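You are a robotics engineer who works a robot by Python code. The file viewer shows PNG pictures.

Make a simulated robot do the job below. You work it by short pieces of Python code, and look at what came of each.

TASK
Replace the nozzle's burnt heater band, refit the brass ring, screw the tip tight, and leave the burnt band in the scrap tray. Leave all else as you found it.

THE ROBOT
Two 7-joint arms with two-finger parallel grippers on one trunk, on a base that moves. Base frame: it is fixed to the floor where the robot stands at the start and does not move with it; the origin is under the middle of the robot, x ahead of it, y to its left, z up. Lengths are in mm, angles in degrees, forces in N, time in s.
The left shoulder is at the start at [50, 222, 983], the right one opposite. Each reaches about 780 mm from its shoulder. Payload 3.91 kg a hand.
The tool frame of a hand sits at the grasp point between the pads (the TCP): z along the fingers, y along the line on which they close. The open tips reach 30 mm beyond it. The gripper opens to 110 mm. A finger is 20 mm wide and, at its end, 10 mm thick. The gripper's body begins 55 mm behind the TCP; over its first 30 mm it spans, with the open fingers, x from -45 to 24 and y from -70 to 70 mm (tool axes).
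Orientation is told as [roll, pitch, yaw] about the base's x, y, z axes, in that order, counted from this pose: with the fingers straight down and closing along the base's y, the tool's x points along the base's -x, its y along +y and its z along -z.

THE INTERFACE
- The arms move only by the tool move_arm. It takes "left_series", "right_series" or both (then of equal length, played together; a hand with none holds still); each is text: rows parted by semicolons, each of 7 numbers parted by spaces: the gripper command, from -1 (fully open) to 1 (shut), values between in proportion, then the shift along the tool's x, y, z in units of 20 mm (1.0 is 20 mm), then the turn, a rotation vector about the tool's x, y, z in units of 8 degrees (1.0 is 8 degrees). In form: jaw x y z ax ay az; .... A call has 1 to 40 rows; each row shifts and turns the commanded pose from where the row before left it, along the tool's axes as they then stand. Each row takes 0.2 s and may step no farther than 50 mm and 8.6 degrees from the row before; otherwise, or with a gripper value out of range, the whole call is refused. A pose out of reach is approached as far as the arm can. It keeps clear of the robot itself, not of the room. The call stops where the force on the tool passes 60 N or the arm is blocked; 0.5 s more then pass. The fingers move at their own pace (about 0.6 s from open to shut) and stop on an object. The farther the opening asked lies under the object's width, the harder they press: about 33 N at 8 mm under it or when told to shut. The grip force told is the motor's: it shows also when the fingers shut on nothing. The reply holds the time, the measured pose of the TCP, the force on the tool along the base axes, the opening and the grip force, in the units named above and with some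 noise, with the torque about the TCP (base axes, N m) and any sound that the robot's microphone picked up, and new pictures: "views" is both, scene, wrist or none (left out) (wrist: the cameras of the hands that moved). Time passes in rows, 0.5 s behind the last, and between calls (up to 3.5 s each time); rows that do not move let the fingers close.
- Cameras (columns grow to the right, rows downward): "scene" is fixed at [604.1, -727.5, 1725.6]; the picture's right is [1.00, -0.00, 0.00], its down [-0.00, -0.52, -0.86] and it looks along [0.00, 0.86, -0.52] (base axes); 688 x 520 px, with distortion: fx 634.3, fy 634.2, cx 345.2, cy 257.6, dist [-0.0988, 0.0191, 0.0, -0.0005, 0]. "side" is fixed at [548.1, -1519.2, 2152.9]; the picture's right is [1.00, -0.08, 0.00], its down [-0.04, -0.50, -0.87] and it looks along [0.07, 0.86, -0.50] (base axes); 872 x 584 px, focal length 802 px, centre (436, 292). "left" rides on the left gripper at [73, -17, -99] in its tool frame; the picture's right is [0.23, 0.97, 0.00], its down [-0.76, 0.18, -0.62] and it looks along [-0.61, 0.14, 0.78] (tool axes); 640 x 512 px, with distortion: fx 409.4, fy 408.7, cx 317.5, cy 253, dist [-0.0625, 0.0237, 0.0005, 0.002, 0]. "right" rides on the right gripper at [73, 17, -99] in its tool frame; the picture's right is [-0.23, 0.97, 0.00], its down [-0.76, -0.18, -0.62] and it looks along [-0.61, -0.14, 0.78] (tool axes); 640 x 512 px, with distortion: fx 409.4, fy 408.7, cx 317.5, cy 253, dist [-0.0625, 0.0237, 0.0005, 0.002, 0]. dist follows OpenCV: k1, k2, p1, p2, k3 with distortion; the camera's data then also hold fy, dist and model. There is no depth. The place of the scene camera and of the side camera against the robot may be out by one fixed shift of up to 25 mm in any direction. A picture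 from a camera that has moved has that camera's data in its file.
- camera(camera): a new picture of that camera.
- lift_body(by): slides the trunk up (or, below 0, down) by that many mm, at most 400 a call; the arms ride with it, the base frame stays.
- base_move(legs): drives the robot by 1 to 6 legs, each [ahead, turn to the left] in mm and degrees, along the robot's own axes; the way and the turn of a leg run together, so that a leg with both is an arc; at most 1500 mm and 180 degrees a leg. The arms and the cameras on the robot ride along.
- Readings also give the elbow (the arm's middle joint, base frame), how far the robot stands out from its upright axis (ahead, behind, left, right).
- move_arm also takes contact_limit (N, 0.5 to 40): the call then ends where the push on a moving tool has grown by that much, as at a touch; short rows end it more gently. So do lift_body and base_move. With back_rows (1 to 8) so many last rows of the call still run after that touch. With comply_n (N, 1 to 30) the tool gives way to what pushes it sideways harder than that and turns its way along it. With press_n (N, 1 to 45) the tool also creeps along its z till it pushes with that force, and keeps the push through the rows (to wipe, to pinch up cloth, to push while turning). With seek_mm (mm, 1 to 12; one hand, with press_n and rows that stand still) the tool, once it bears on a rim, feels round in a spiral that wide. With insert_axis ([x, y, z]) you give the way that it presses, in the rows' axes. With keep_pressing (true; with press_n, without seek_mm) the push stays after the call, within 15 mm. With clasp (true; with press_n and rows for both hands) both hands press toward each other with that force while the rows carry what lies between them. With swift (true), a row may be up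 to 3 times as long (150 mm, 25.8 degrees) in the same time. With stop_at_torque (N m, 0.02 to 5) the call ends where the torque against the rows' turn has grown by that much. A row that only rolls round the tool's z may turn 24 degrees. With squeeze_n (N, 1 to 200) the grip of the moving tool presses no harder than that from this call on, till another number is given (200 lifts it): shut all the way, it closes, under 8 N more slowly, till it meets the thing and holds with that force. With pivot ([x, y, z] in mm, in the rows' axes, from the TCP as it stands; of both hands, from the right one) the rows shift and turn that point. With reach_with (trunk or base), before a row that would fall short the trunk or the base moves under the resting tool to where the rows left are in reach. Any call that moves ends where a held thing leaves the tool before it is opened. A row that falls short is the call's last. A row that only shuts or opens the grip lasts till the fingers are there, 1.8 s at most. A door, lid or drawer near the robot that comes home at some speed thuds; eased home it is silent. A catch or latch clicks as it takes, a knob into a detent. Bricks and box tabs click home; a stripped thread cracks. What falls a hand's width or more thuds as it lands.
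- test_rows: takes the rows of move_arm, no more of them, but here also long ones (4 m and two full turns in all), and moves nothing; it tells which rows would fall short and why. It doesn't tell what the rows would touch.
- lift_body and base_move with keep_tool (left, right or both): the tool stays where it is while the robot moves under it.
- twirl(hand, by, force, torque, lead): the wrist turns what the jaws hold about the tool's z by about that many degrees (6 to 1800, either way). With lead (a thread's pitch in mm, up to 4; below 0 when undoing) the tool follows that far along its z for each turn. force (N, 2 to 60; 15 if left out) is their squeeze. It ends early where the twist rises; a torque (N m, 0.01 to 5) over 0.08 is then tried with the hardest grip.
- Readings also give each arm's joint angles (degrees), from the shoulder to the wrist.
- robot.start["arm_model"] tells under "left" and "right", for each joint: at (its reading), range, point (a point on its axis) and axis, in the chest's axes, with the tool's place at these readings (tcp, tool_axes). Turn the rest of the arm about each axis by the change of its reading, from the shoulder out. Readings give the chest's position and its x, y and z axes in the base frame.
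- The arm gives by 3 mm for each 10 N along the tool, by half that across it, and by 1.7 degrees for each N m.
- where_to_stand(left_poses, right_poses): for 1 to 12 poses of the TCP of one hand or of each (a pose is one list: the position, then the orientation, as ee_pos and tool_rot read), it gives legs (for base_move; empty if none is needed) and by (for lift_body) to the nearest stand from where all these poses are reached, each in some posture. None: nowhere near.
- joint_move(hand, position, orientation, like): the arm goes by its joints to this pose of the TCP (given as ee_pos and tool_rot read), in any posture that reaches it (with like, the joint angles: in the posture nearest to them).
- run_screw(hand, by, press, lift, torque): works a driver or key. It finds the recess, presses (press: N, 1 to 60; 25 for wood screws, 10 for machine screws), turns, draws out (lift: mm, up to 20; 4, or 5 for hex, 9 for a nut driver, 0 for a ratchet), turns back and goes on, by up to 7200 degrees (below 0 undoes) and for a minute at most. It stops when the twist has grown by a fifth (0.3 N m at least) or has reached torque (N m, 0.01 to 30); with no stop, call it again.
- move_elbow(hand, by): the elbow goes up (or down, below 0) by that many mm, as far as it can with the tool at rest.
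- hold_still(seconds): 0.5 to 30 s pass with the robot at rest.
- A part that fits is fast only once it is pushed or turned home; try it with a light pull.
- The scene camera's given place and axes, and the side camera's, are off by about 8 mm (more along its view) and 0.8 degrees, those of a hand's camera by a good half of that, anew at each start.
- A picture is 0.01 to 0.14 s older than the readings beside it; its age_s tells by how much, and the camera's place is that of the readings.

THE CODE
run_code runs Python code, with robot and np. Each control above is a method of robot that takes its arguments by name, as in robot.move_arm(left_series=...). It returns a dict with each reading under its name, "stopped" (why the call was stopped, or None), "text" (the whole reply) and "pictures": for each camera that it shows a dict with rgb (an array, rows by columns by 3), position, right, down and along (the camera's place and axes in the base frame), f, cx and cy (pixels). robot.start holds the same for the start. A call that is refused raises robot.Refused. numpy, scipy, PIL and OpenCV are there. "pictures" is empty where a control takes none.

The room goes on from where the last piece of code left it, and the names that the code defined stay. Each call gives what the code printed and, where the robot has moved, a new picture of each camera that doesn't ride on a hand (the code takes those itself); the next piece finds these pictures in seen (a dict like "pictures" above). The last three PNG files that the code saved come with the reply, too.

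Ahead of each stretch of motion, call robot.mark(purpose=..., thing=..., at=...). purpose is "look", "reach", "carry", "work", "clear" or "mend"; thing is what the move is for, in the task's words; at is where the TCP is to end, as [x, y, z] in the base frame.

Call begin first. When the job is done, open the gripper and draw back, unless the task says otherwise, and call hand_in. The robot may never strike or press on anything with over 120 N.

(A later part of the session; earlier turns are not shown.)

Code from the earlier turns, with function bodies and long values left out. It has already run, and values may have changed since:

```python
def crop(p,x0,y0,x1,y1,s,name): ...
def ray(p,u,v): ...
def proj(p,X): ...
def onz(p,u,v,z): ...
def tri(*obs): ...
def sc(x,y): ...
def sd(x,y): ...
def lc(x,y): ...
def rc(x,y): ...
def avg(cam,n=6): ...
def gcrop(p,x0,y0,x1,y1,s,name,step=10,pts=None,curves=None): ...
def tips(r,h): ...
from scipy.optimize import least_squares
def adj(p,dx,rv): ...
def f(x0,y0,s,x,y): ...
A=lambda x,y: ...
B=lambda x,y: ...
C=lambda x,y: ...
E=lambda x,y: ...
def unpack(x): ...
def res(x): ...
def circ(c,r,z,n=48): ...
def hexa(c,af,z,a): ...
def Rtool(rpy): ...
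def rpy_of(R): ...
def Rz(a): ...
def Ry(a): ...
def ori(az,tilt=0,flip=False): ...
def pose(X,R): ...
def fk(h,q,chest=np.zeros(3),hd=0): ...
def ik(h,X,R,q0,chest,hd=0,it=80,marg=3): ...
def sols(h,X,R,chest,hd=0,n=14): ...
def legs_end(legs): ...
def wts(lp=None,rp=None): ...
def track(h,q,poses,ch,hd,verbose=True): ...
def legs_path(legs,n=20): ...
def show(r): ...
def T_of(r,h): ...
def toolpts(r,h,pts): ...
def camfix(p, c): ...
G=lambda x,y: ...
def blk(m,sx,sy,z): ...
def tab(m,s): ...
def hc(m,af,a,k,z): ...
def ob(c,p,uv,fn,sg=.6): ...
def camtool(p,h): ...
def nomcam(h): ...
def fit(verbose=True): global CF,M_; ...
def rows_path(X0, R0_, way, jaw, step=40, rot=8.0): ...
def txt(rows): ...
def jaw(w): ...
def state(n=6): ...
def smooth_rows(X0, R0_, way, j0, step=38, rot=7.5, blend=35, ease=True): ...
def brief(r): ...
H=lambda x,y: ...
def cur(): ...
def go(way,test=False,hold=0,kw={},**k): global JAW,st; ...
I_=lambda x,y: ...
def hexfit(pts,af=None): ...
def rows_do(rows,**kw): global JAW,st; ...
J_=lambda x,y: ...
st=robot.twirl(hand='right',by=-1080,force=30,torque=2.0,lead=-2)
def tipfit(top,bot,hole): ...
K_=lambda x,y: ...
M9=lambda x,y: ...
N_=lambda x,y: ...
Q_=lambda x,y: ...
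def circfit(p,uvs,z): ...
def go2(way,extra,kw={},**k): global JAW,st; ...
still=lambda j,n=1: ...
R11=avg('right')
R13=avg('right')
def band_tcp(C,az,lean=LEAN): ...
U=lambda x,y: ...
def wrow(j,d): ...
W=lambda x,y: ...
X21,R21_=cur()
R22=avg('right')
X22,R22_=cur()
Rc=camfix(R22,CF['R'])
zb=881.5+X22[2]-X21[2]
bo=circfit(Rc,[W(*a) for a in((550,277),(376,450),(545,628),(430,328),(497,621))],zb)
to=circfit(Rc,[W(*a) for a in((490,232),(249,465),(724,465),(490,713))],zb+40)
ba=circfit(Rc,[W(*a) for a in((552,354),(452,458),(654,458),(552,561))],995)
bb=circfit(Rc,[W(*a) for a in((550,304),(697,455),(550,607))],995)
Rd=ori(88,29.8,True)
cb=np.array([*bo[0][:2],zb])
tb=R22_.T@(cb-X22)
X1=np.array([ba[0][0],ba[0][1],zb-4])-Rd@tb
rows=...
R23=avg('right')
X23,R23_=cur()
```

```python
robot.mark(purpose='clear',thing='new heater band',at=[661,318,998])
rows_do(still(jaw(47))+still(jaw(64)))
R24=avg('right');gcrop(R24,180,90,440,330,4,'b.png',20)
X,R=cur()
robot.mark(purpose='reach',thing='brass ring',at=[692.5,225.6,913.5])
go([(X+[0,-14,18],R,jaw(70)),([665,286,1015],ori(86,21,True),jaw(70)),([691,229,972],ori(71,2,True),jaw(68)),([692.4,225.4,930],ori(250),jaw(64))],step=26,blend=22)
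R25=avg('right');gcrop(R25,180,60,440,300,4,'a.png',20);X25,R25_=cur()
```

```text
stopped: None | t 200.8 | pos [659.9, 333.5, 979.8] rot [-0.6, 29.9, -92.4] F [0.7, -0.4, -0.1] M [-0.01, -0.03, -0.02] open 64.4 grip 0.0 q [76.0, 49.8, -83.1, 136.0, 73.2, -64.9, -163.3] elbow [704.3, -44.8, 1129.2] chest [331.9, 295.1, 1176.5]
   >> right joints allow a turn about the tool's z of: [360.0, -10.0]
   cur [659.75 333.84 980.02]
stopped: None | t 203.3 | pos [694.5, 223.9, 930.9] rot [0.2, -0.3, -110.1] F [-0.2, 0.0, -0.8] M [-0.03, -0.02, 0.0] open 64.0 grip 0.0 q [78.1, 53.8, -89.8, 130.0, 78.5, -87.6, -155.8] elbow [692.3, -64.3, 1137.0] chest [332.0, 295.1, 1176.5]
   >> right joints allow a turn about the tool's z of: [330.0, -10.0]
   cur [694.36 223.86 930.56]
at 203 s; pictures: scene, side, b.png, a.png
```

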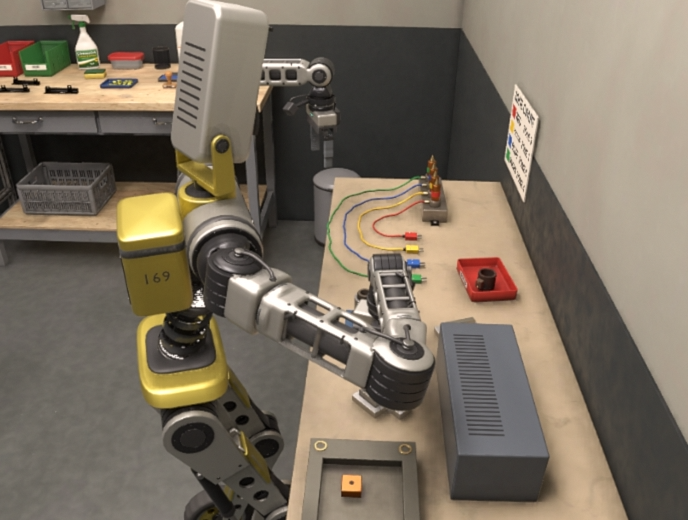

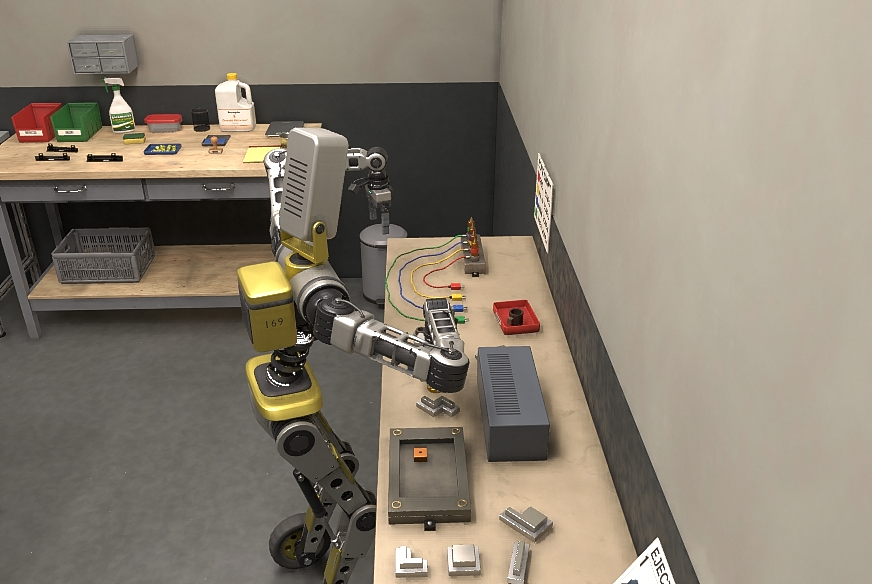

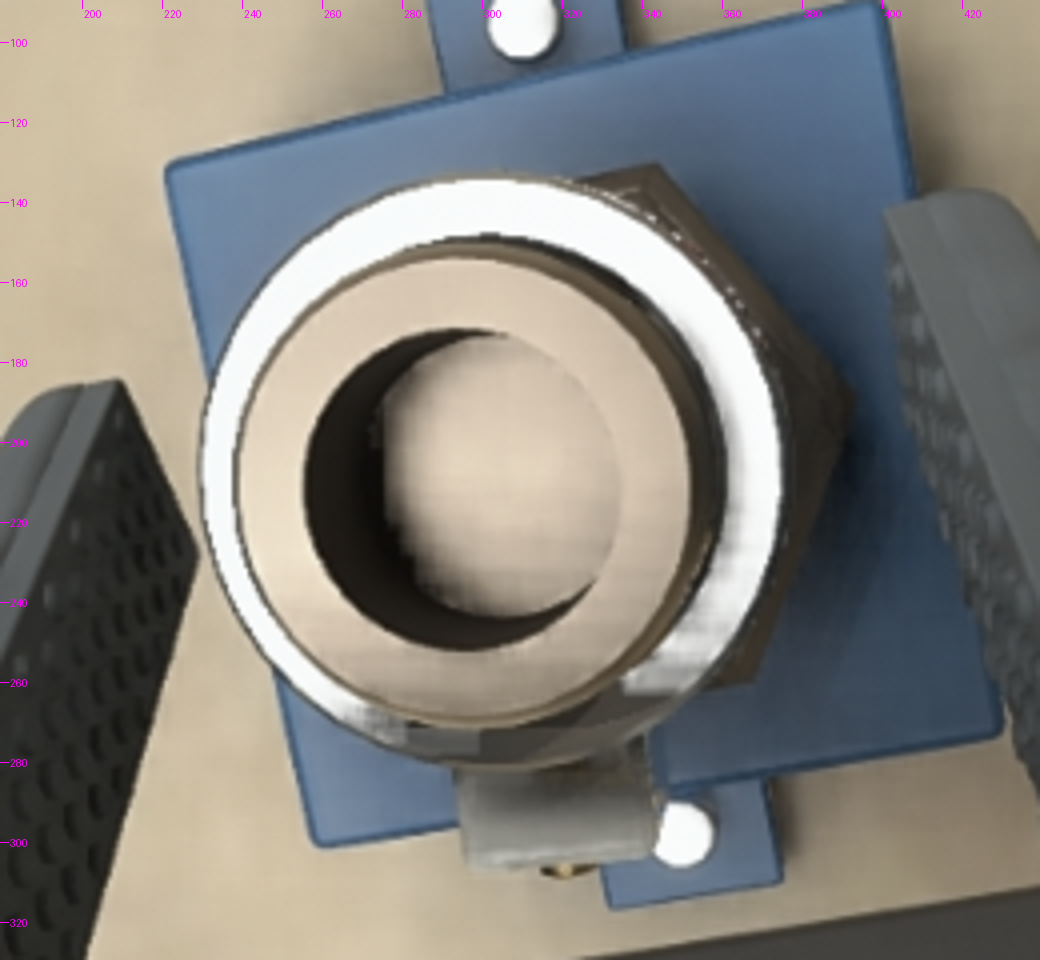

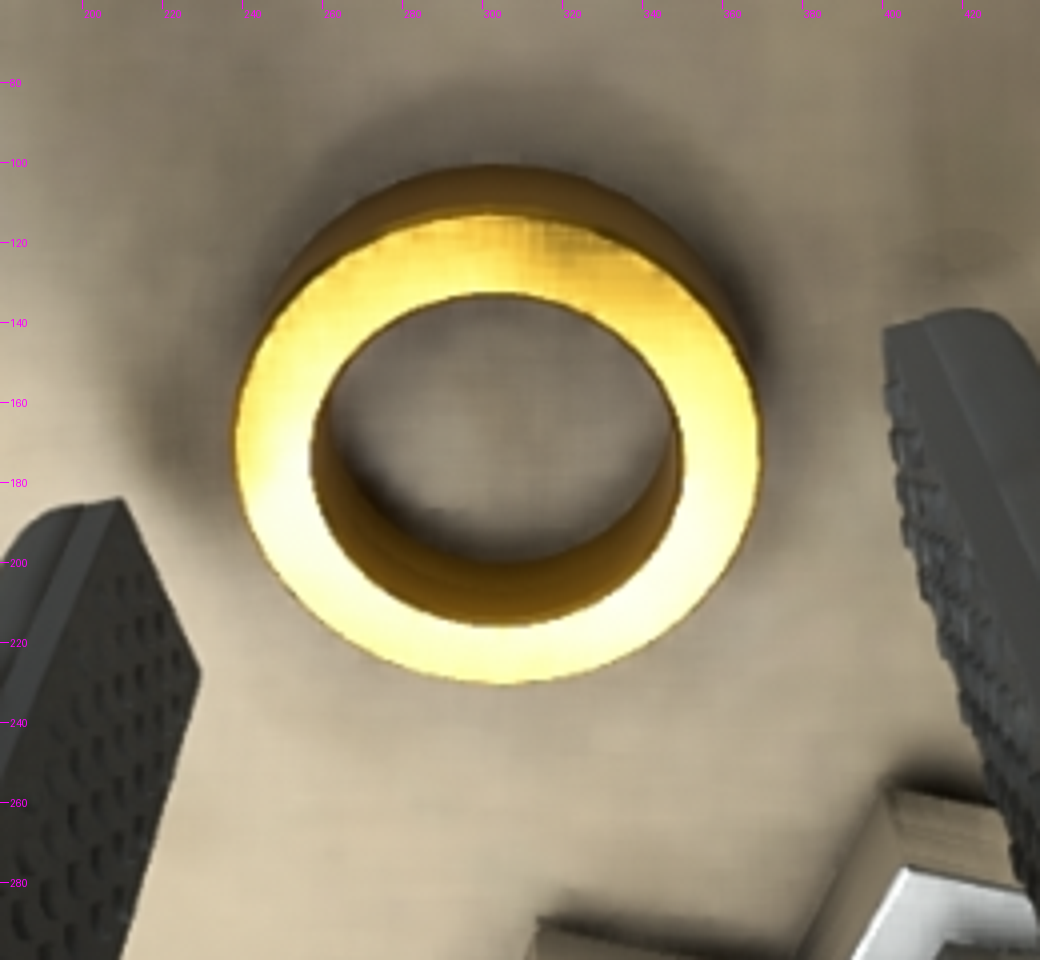

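```python
Rc=camfix(R25,CF['R']);print(circfit(Rc,[M9(*a) for a in((495,291),(310,455),(684,455),(500,627))],893.3))
Rc=camfix(R13,CF['R']);print(circfit(Rc,[M9(*a) for a in((515,377),(310,550),(722,550),(520,732))],893.3))
go2([([693.2,224.5,914.3],ori(250),jaw(57))],still(jaw(52))+still(1,3),step=9)
R26=avg('right');gcrop(R26,180,60,440,300,4,'a.png',20);X26,R26_=cur()
```

```text
(array([692.1 , 225.3 ,  16.72]), np.float64(0.04))
(array([692.8 , 225.32,  16.79]), np.float64(0.02))
stopped: None | t 205.4 | pos [692.7, 225.5, 914.3] rot [0.0, -0.1, -110.1] F [0.3, -0.1, -0.3] M [-0.02, 0.0, -0.03] open 46.9 grip 32.7 q [76.7, 53.5, -92.2, 129.3, 75.7, -85.1, -155.7] elbow [691.4, -64.0, 1135.1] chest [332.2, 294.7, 1180.6]
   >> right joints allow a turn about the tool's z of: [330.0, -10.0]
   cur [693.01 225.68 914.31]
at 205 s; pictures: scene, side, a.png
```

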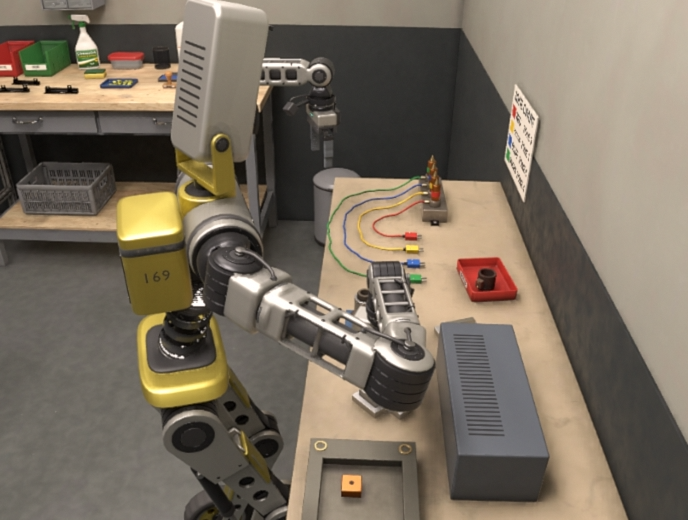

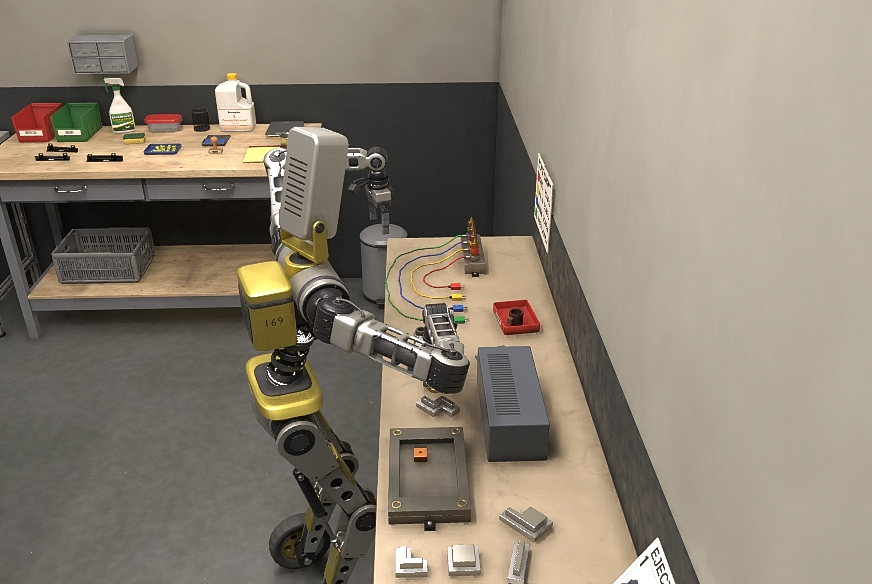

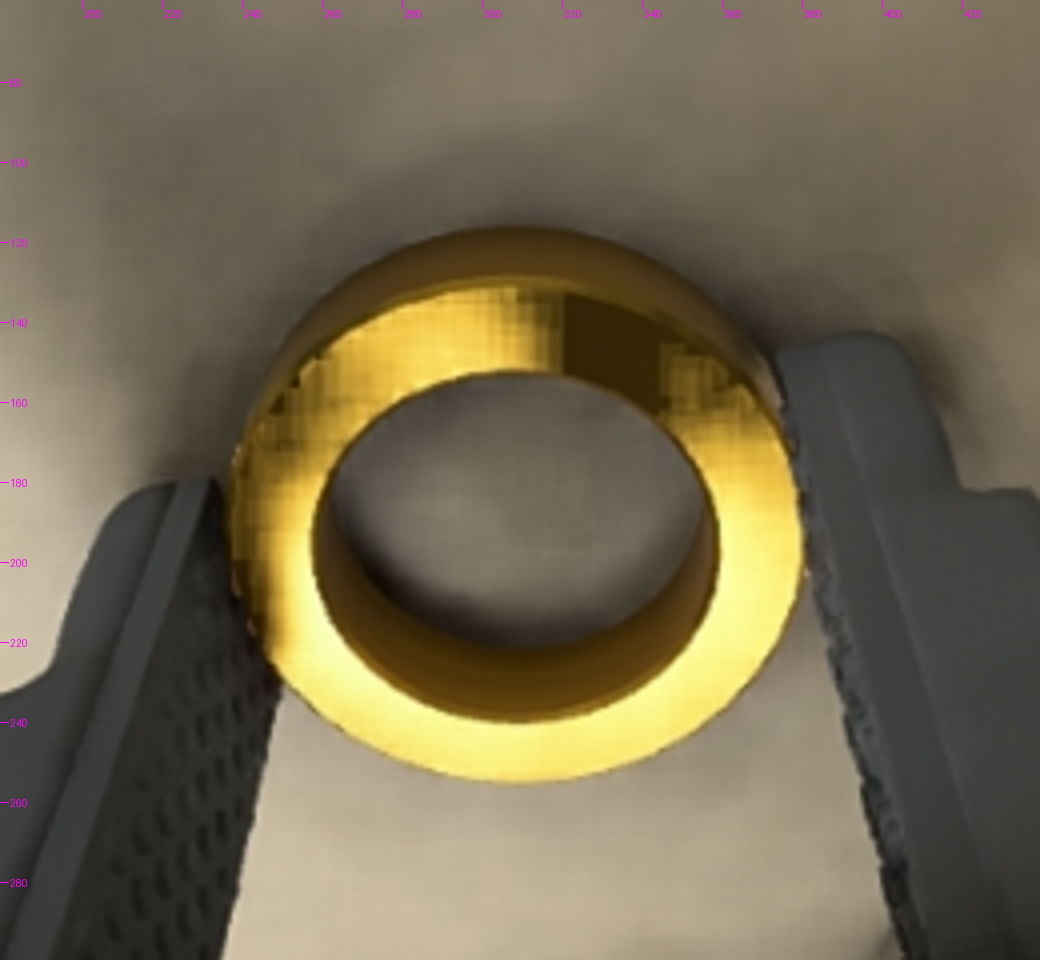

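```python
robot.mark(purpose='carry',thing='brass ring',at=[661,341.8,1016])
go([([691,230,985],ori(250),1),([682,262,1048],ori(250),1),([662,338,1050],ori(250),1),([661,341.7,1034],ori(250),1)],step=28,blend=18)
R27=avg('right');gcrop(R27,180,60,440,300,4,'a.png',20);X27,R27_=cur()
```

```text
stopped: None | t 207.8 | pos [658.6, 340.6, 1034.5] rot [0.0, 0.1, -109.6] F [-0.3, 0.1, -1.8] M [-0.01, 0.01, 0.0] open 46.9 grip 33.0 q [92.2, 27.5, -82.5, 120.4, 96.0, -96.3, -139.4] elbow [740.6, 67.1, 1189.1] chest [331.7, 293.9, 1178.5]
   >> right joints allow a turn about the tool's z of: [360.0, -30.0]
   cur [ 659.49  341.07 1034.69]
at 208 s; pictures: scene, side, a.png
```

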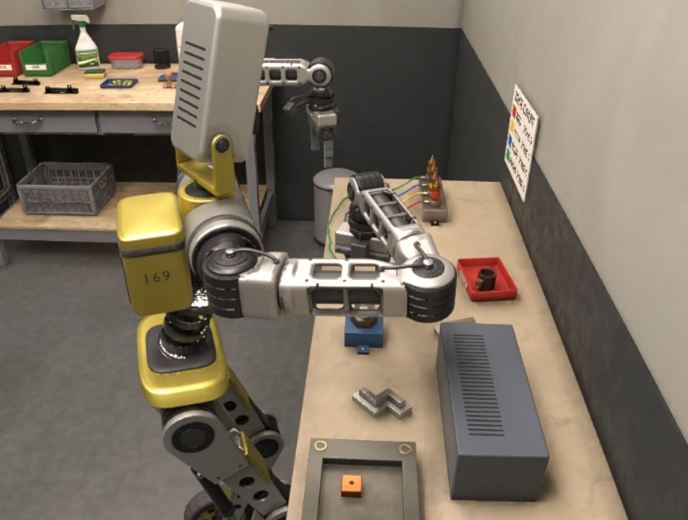

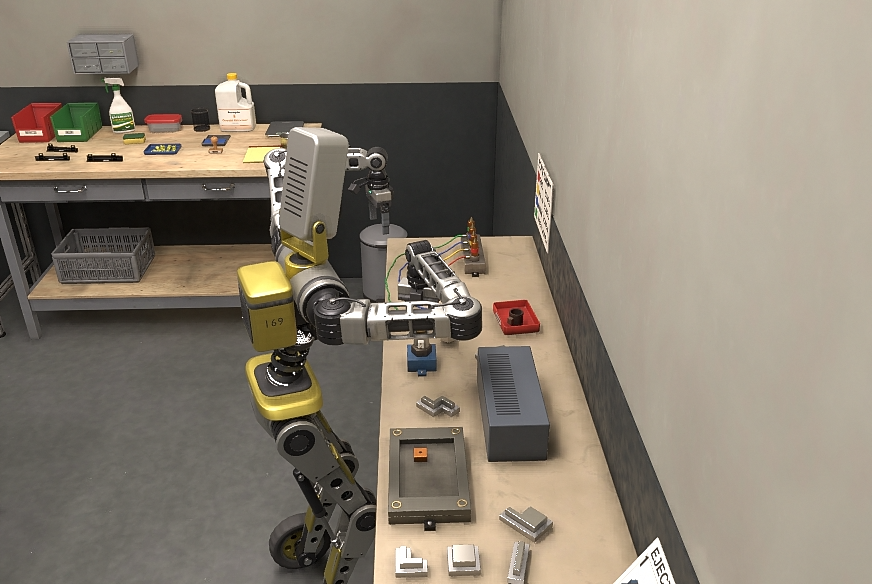

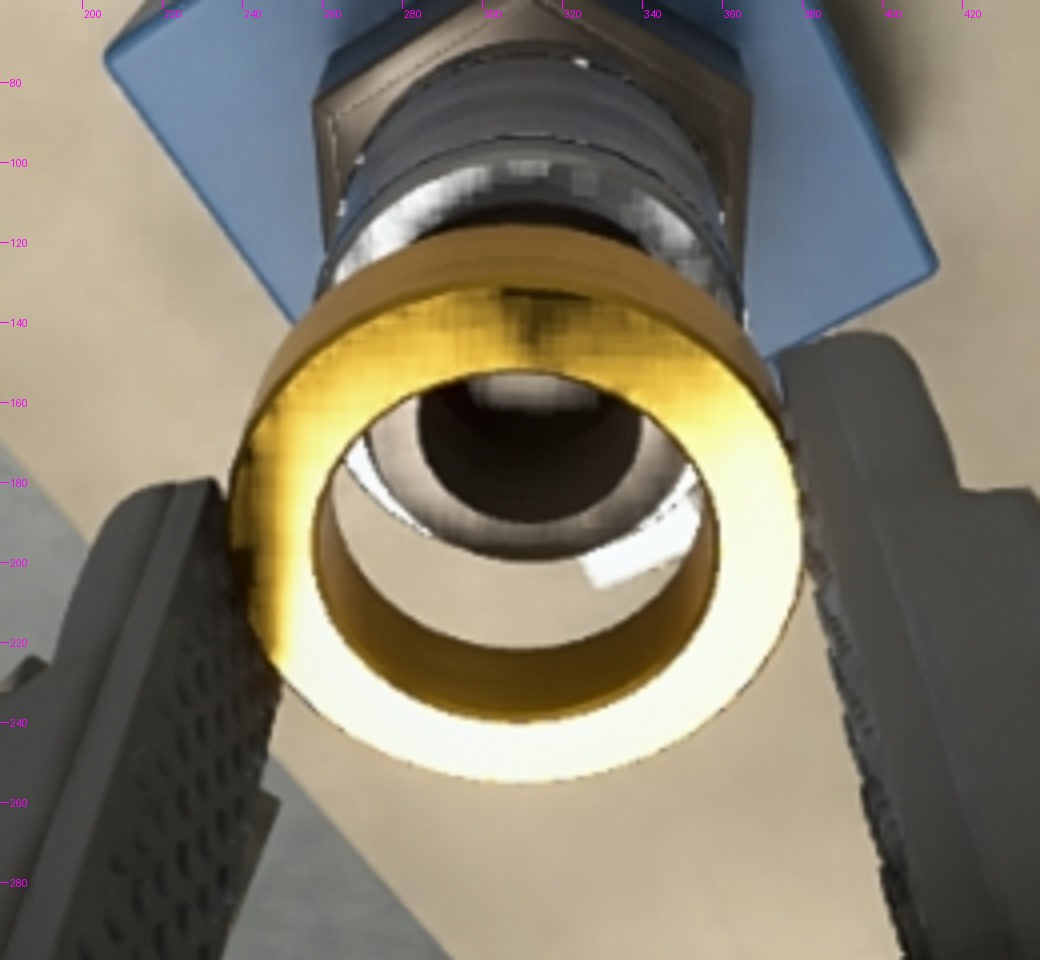

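```python
Rc=camfix(R27,CF['R']);zr=893.3+X27[2]-X26[2]
ri=circfit(Rc,[M9(*a) for a in((515,369),(312,545),(720,545),(518,723))],zr)
ba=circfit(Rc,[M9(*a) for a in((417,425),(642,425),(530,522),(450,487),(610,487))],995)
Rc11=camfix(R11,CF['R'])
print(zr,ri,ba)
print('ref',circfit(Rc11,[M9(*a) for a in((515,377),(310,550),(722,550),(520,732))],995),circfit(Rc11,[M9(*a) for a in((522,448),(398,555),(648,555),(522,663))],995))
```

```text
1013.6732891606358 (array([660.31, 341.93,  16.66]), np.float64(0.03)) (array([662.85, 344.  ,  10.04]), np.float64(0.22))
ref (array([660.11, 341.55,  16.85]), np.float64(0.01)) (array([660.98, 341.84,  10.19]), np.float64(0.01))
at 208 s; pictures: none, as the robot has not moved
```

```python
pairs=[((287,182),(312,103),941),((766,174),(753,91),941),((308,127),(330,62),921),((746,117),(741,50),921),((63,130),(104,60),921),((963,348),(940,268),921)]
Pw=[onz(Rc11,*M9(*a),z) for a,b,z in pairs];uv=[M9(*b) for a,b,z in pairs]
for Y,(a,b,z) in zip(Pw,pairs): print(Y,onz(Rc,*M9(*b),z)-Y)
c11=circfit(Rc11,[M9(*a) for a in((522,448),(398,555),(648,555),(522,663))],995)[0]
arc=[M9(*a) for a in((417,425),(642,425),(530,522))]
def r_(v):
    q=adj(Rc,v[:3],v[3:])
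    return np.r_[(proj(q,Pw)-uv).ravel()/.4,[(np.hypot(*(onz(q,*a,995)[:2]-c11[:2]))-c11[2])/.15 for a in arc],v[3:]/.08,v[:3]/2]
s_=least_squares(r_,np.zeros(6));print(s_.x,np.abs(s_.fun).max())
q=adj(Rc,s_.x[:3],s_.x[3:])
dz=q['position'][2]-Rc['position'][2]
ri2=circfit(q,[M9(*a) for a in((515,369),(312,545),(720,545),(518,723))],zr+dz+(Rc['position'][2]-X27[2])-(camfix(R26,CF['R'])['position'][2]-X26[2]));print(ri2,c11[:2]-ri2[0][:2])
gcrop(q,240,130,380,250,8,'a.png',20,curves=[proj(q,circ(c11,c11[2],995)),proj(q,circ(c11,14.6,995))])
```

```text
[647.37 366.27 941.  ] [1.67 1.7  0.  ]
[689.2  339.93 941.  ] [1.83 2.46 0.  ]
[647.03 366.   921.  ] [1.46 1.38 0.  ]
[689.11 339.85 921.  ] [2.11 1.61 0.  ]
[623.59 381.22 921.  ] [1.98 1.55 0.  ]
[698.13 300.8  921.  ] [1.93 2.44 0.  ]
[-1.42 -1.79  0.85  0.01  0.04 -0.13] 2.758286376841923
(array([658.82, 340.45,  16.6 ]), np.float64(0.03)) [2.16 1.39]
at 208 s; pictures: a.png
```

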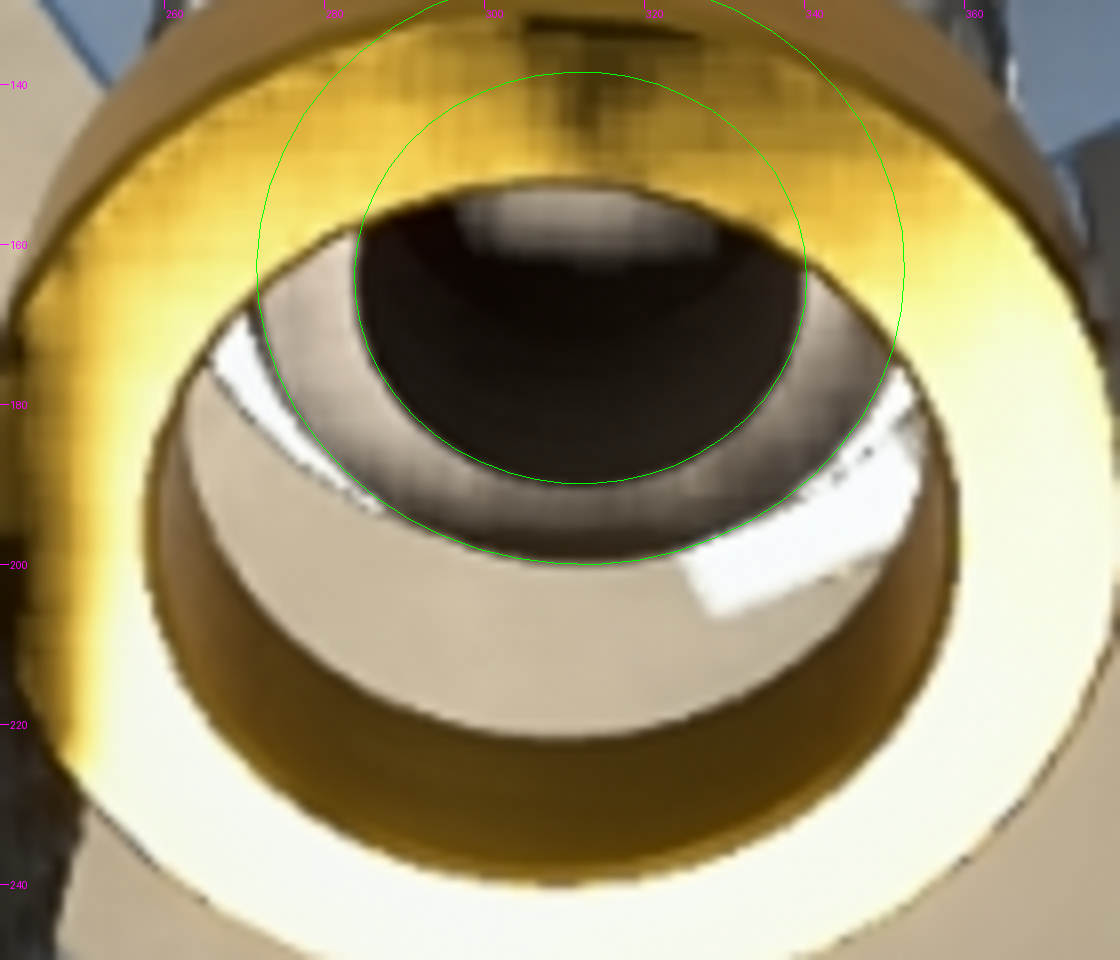

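```python
robot.mark(purpose='work',thing='brass ring',at=[661.3,342,1016])
rows=[wrow(1,[1.15,.6,-1.2])]*2+[wrow(1,[0,0,-2])]*11
rows_do(rows,contact_limit=5)
R28=avg('right');gcrop(R28,180,60,440,300,4,'a.png',20);X28,R28_=cur()
```

```text
stopped: stopped in row 13 (right hand): the force on the tool changed by as much as was asked; the commanded pose now lies on the row's line, as far along as the tool got | t 210.9 | pos [661.8, 341.2, 1017.4] rot [0.2, 0.2, -109.6] F [0.5, -1.0, 0.8] M [0.01, -0.01, 0.0] open 47.0 grip 32.7 q [91.2, 27.7, -85.1, 120.4, 93.4, -94.0, -139.8] elbow [743.4, 65.1, 1184.1] chest [330.5, 294.4, 1176.6]
   >> right joints allow a turn about the tool's z of: [310.0, -30.0]
   >> stopped in row 13 (right hand): the force on the tool changed by as much as was asked; the commanded pose now lies on the row's line, as far along as the tool got
   cur [ 661.88  341.59 1016.99]
at 211 s; pictures: scene, side, a.png
```

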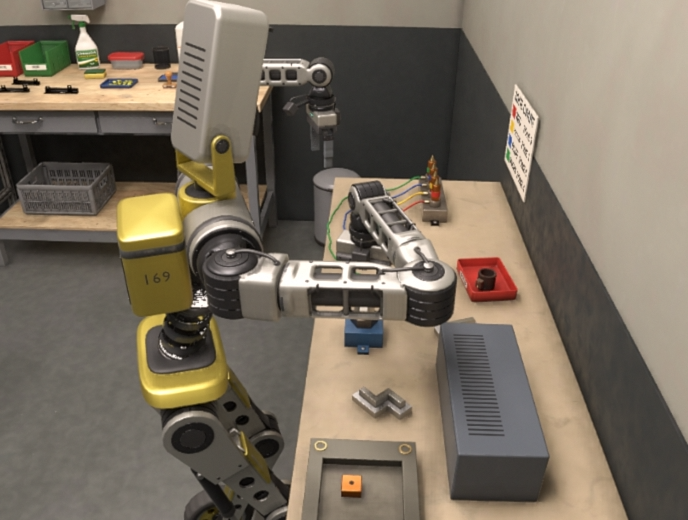

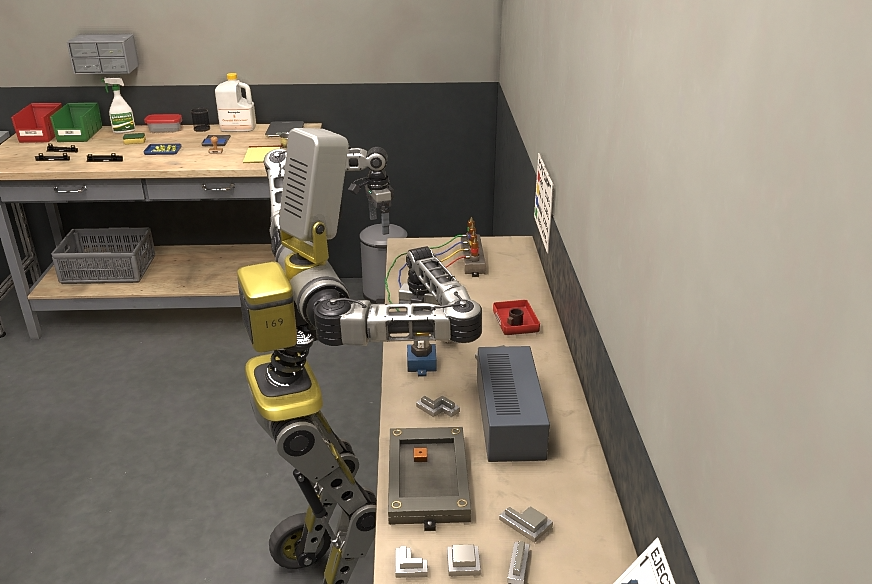

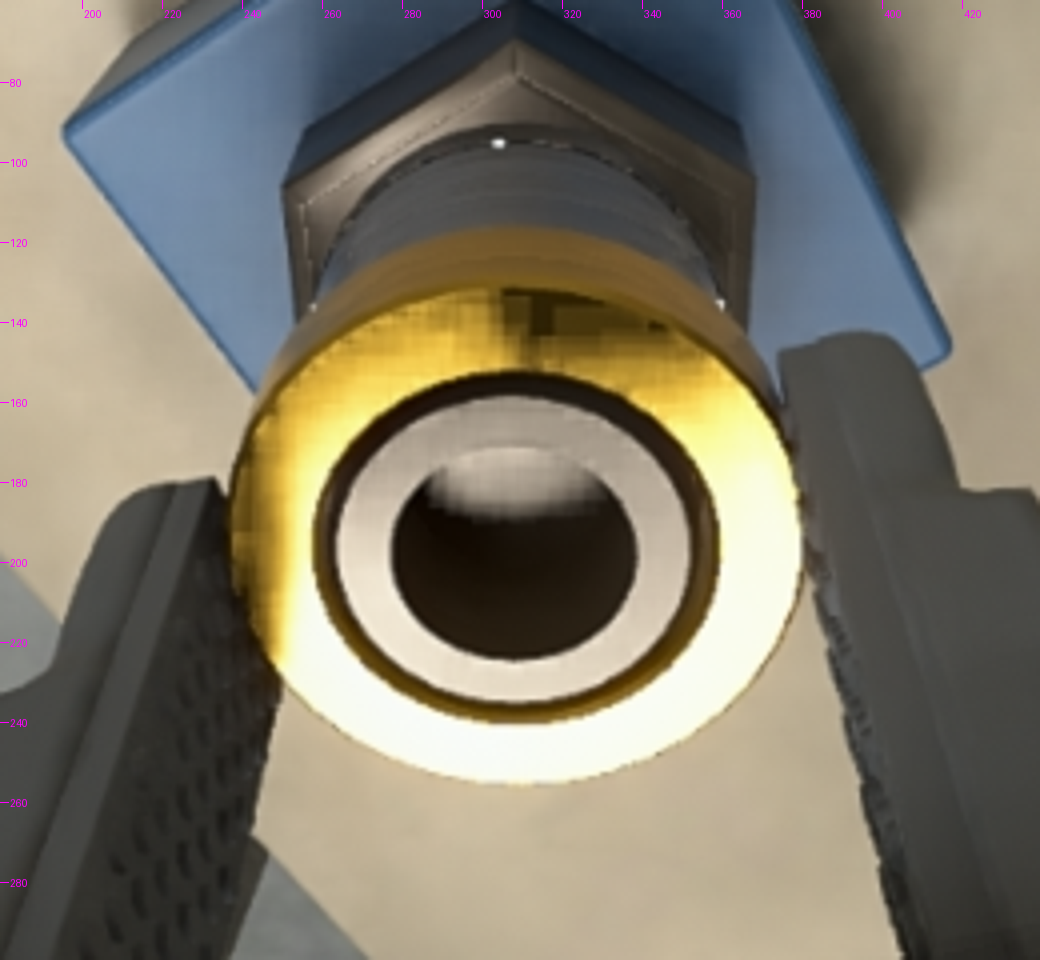

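```python
robot.mark(purpose='clear',thing='brass ring',at=[662,342,1055])
rows_do(still(jaw(51))+still(jaw(66)))
X,R=cur()
robot.mark(purpose='reach',thing='nozzle tip',at=[743.1,448.6,926.3])
go([(X+[0,0,45],R,jaw(66)),([735,438,1045],ori(212),jaw(66)),([743.1,448.6,985],ori(205.5),jaw(66)),([743.1,448.6,950],ori(205.5),jaw(64))],step=30,blend=20)
R29=avg('right');gcrop(R29,180,20,440,260,4,'a.png',20);X29,R29_=cur()
```

```text
stopped: None | t 211.9 | pos [660.0, 341.7, 1014.9] rot [0.0, 0.4, -109.7] F [-0.2, -1.3, -0.5] M [0.02, -0.03, 0.02] open 65.8 grip 0.0 q [91.2, 27.8, -85.0, 120.7, 93.4, -94.0, -139.6] elbow [744.5, 65.8, 1184.4] chest [330.5, 294.4, 1176.7]
   >> right joints allow a turn about the tool's z of: [310.0, -30.0]
   cur [ 660.62  341.55 1015.55]
stopped: None | t 214.9 | pos [744.1, 448.1, 948.9] rot [0.3, 0.0, -154.5] F [-0.5, 0.5, 0.8] M [0.02, -0.01, 0.0] open 64.0 grip 0.0 q [86.5, 9.2, -91.9, 84.1, 86.6, -87.4, -112.9] elbow [738.0, 160.0, 1154.8] chest [331.4, 293.8, 1172.8]
   >> right joints allow a turn about the tool's z of: [280.0, -50.0]
   cur [745.26 447.97 949.96]
at 215 s; pictures: scene, side, a.png
```

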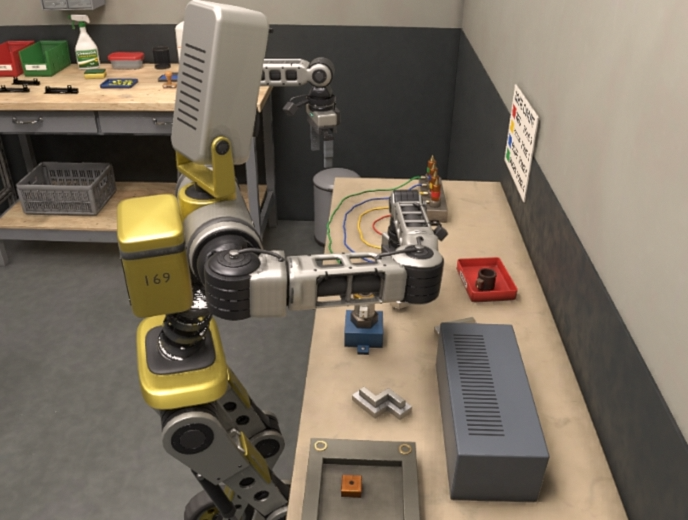

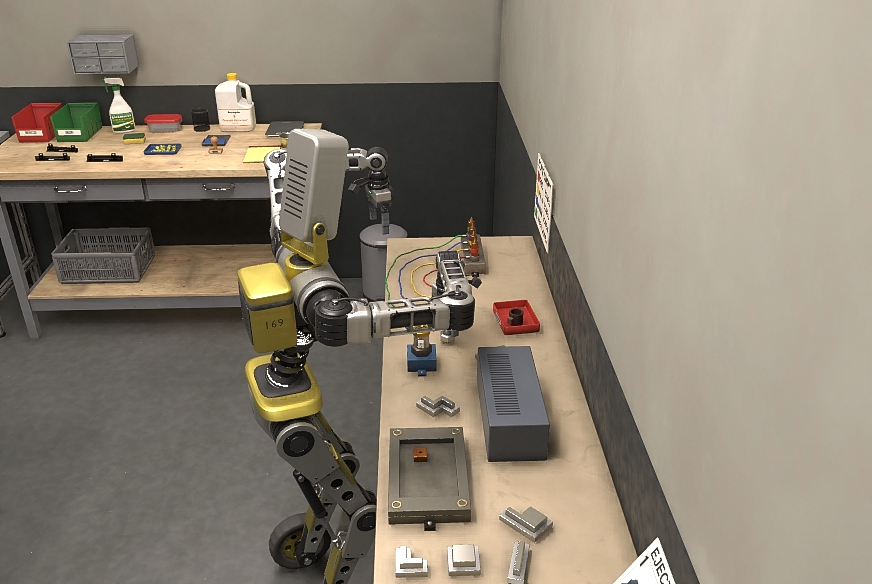

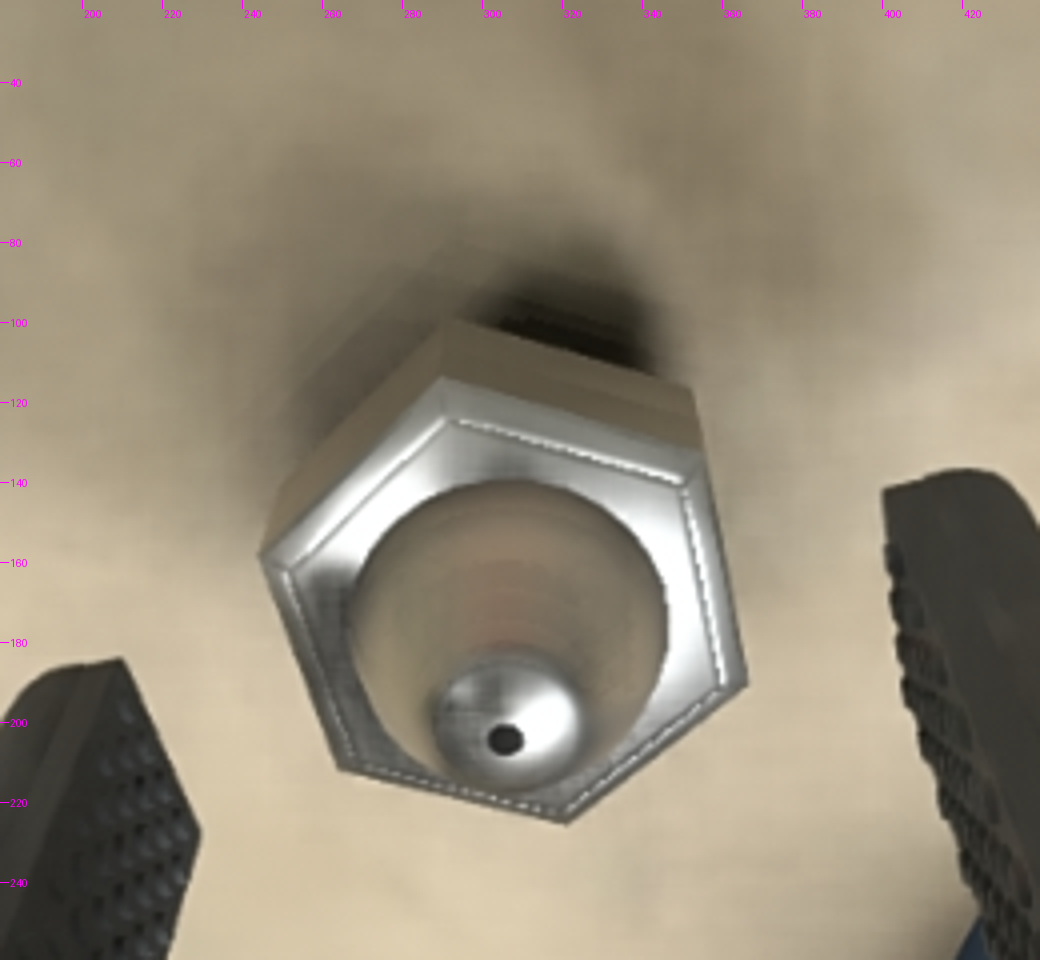

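```python
v=tipfit(((2,J_(441,376)),(1,J_(703,451)),(0,J_(749,685)),(5,J_(568,826)),(4,J_(338,768)),(3,J_(260,555))),((2,J_(447,317)),(1,J_(692,387))),J_(505,740));print(v)
print('R4 ref',tipfit(((2,I_(492,437)),(1,I_(834,538)),(5,I_(647,992)),(4,I_(357,921)),(3,I_(254,660))),((2,I_(505,347)),(1,I_(820,440))),I_(571,918)))
Tw=X29+R29_@v[0][:3];print(Tw)
go([(Tw+[0,0,18.0],ori(205.5),jaw(52))],step=10)
R30=avg('right');gcrop(R30,180,60,440,300,4,'a.png',20);X30,R30_=cur()
```

```text
(array([ -1.13,  -1.52,  42.04, 119.51,  -0.04,  -0.14]), np.float64(0.59))
R4 ref (array([  0.24,  -0.39,  18.54, 120.14,  -0.54,  -0.05]), np.float64(0.55))
[743.68 448.65 907.91]
stopped: None | t 216.4 | pos [743.6, 450.0, 926.8] rot [-0.4, -0.2, -154.5] F [0.3, 0.2, 0.1] M [0.03, 0.01, 0.01] open 51.8 grip 0.0 q [84.9, 9.1, -94.2, 83.5, 85.8, -84.2, -113.1] elbow [735.3, 161.3, 1145.4] chest [330.3, 294.3, 1172.0]
   >> right joints allow a turn about the tool's z of: [300.0, -60.0]
   cur [743.44 449.54 926.19]
at 216 s; pictures: scene, side, a.png
```

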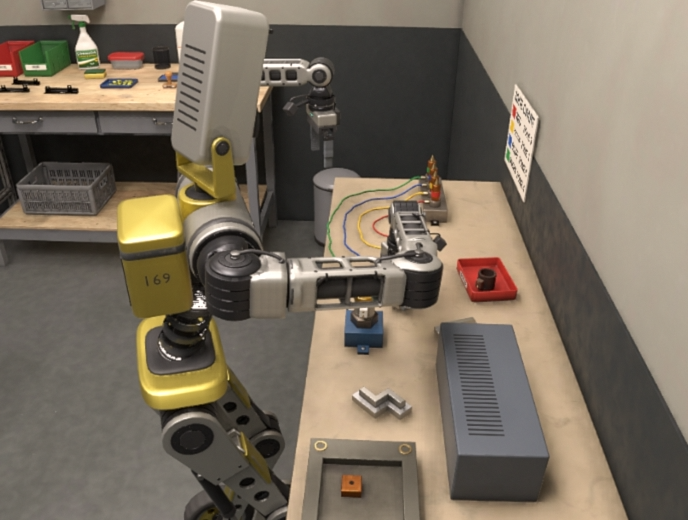

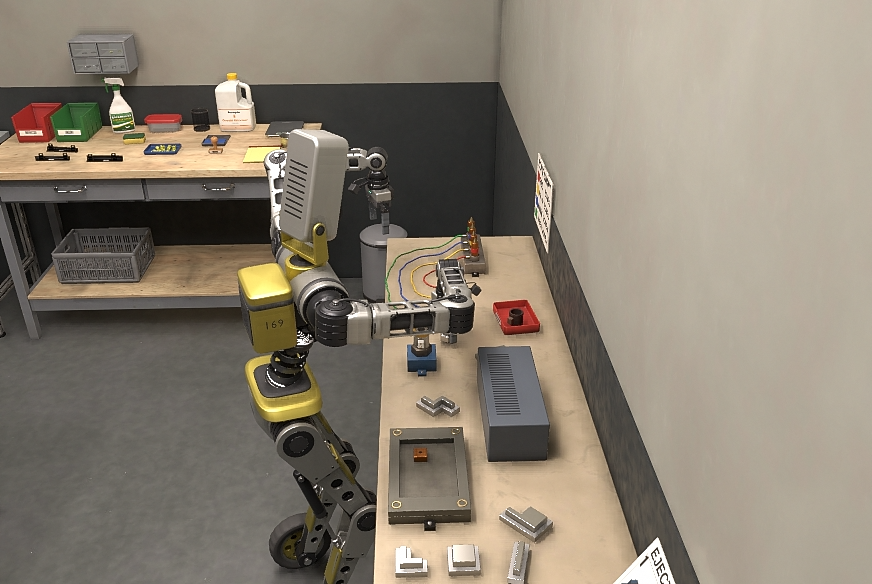

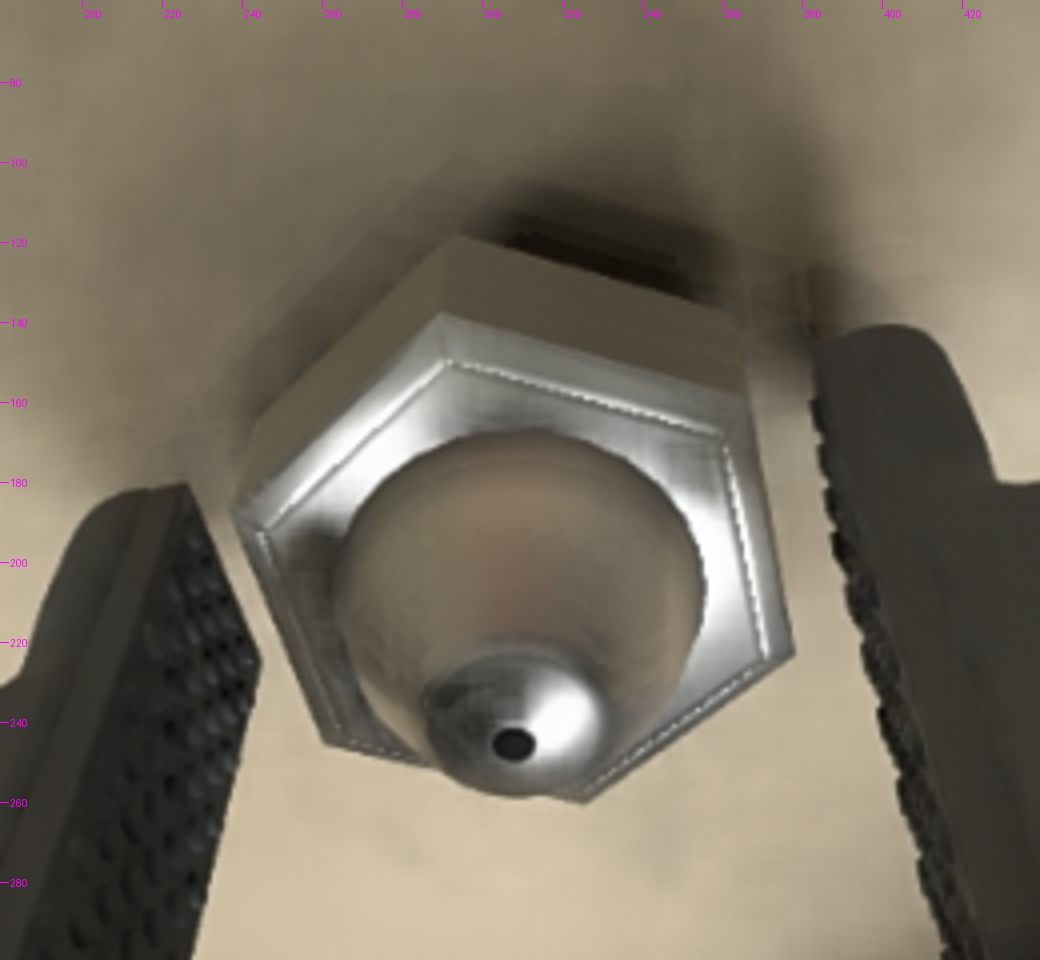

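```python
rows_do(still(jaw(45))+still(1,3))
R31=avg('right');X31,R31_=cur()
robot.mark(purpose='carry',thing='nozzle tip',at=[661.2,341.7,1039])
go([([742,447,1000],ori(208),1),([725,425,1066],ori(222),1),([664,345,1068],ori(250),1),([661.2,341.7,1047],ori(250),1)],step=28,blend=20)
R32=avg('right');gcrop(R32,180,20,440,300,4,'a.png',20);X32,R32_=cur()
```

```text
stopped: None | t 217.3 | pos [743.1, 450.0, 926.7] rot [-0.3, -0.2, -154.5] F [-0.9, -0.5, 0.1] M [-0.04, 0.0, 0.01] open 41.2 grip 32.9 q [84.9, 9.1, -94.2, 83.5, 85.8, -84.2, -113.0] elbow [735.3, 161.3, 1145.4] chest [330.2, 294.3, 1172.0]
   >> right joints allow a turn about the tool's z of: [300.0, -60.0]
   cur [742.98 449.46 926.12]
stopped: None | t 220.0 | pos [660.0, 340.2, 1044.1] rot [0.0, 0.0, -110.2] F [0.9, -0.1, -2.1] M [0.02, -0.01, 0.0] open 41.2 grip 33.1 q [94.1, 27.4, -81.8, 119.6, 98.2, -96.9, -139.2] elbow [743.9, 66.4, 1197.2] chest [331.3, 293.8, 1174.1]
   >> right joints allow a turn about the tool's z of: [350.0, -30.0]
   cur [ 660.39  340.8  1044.  ]
at 220 s; pictures: scene, side, a.png
```

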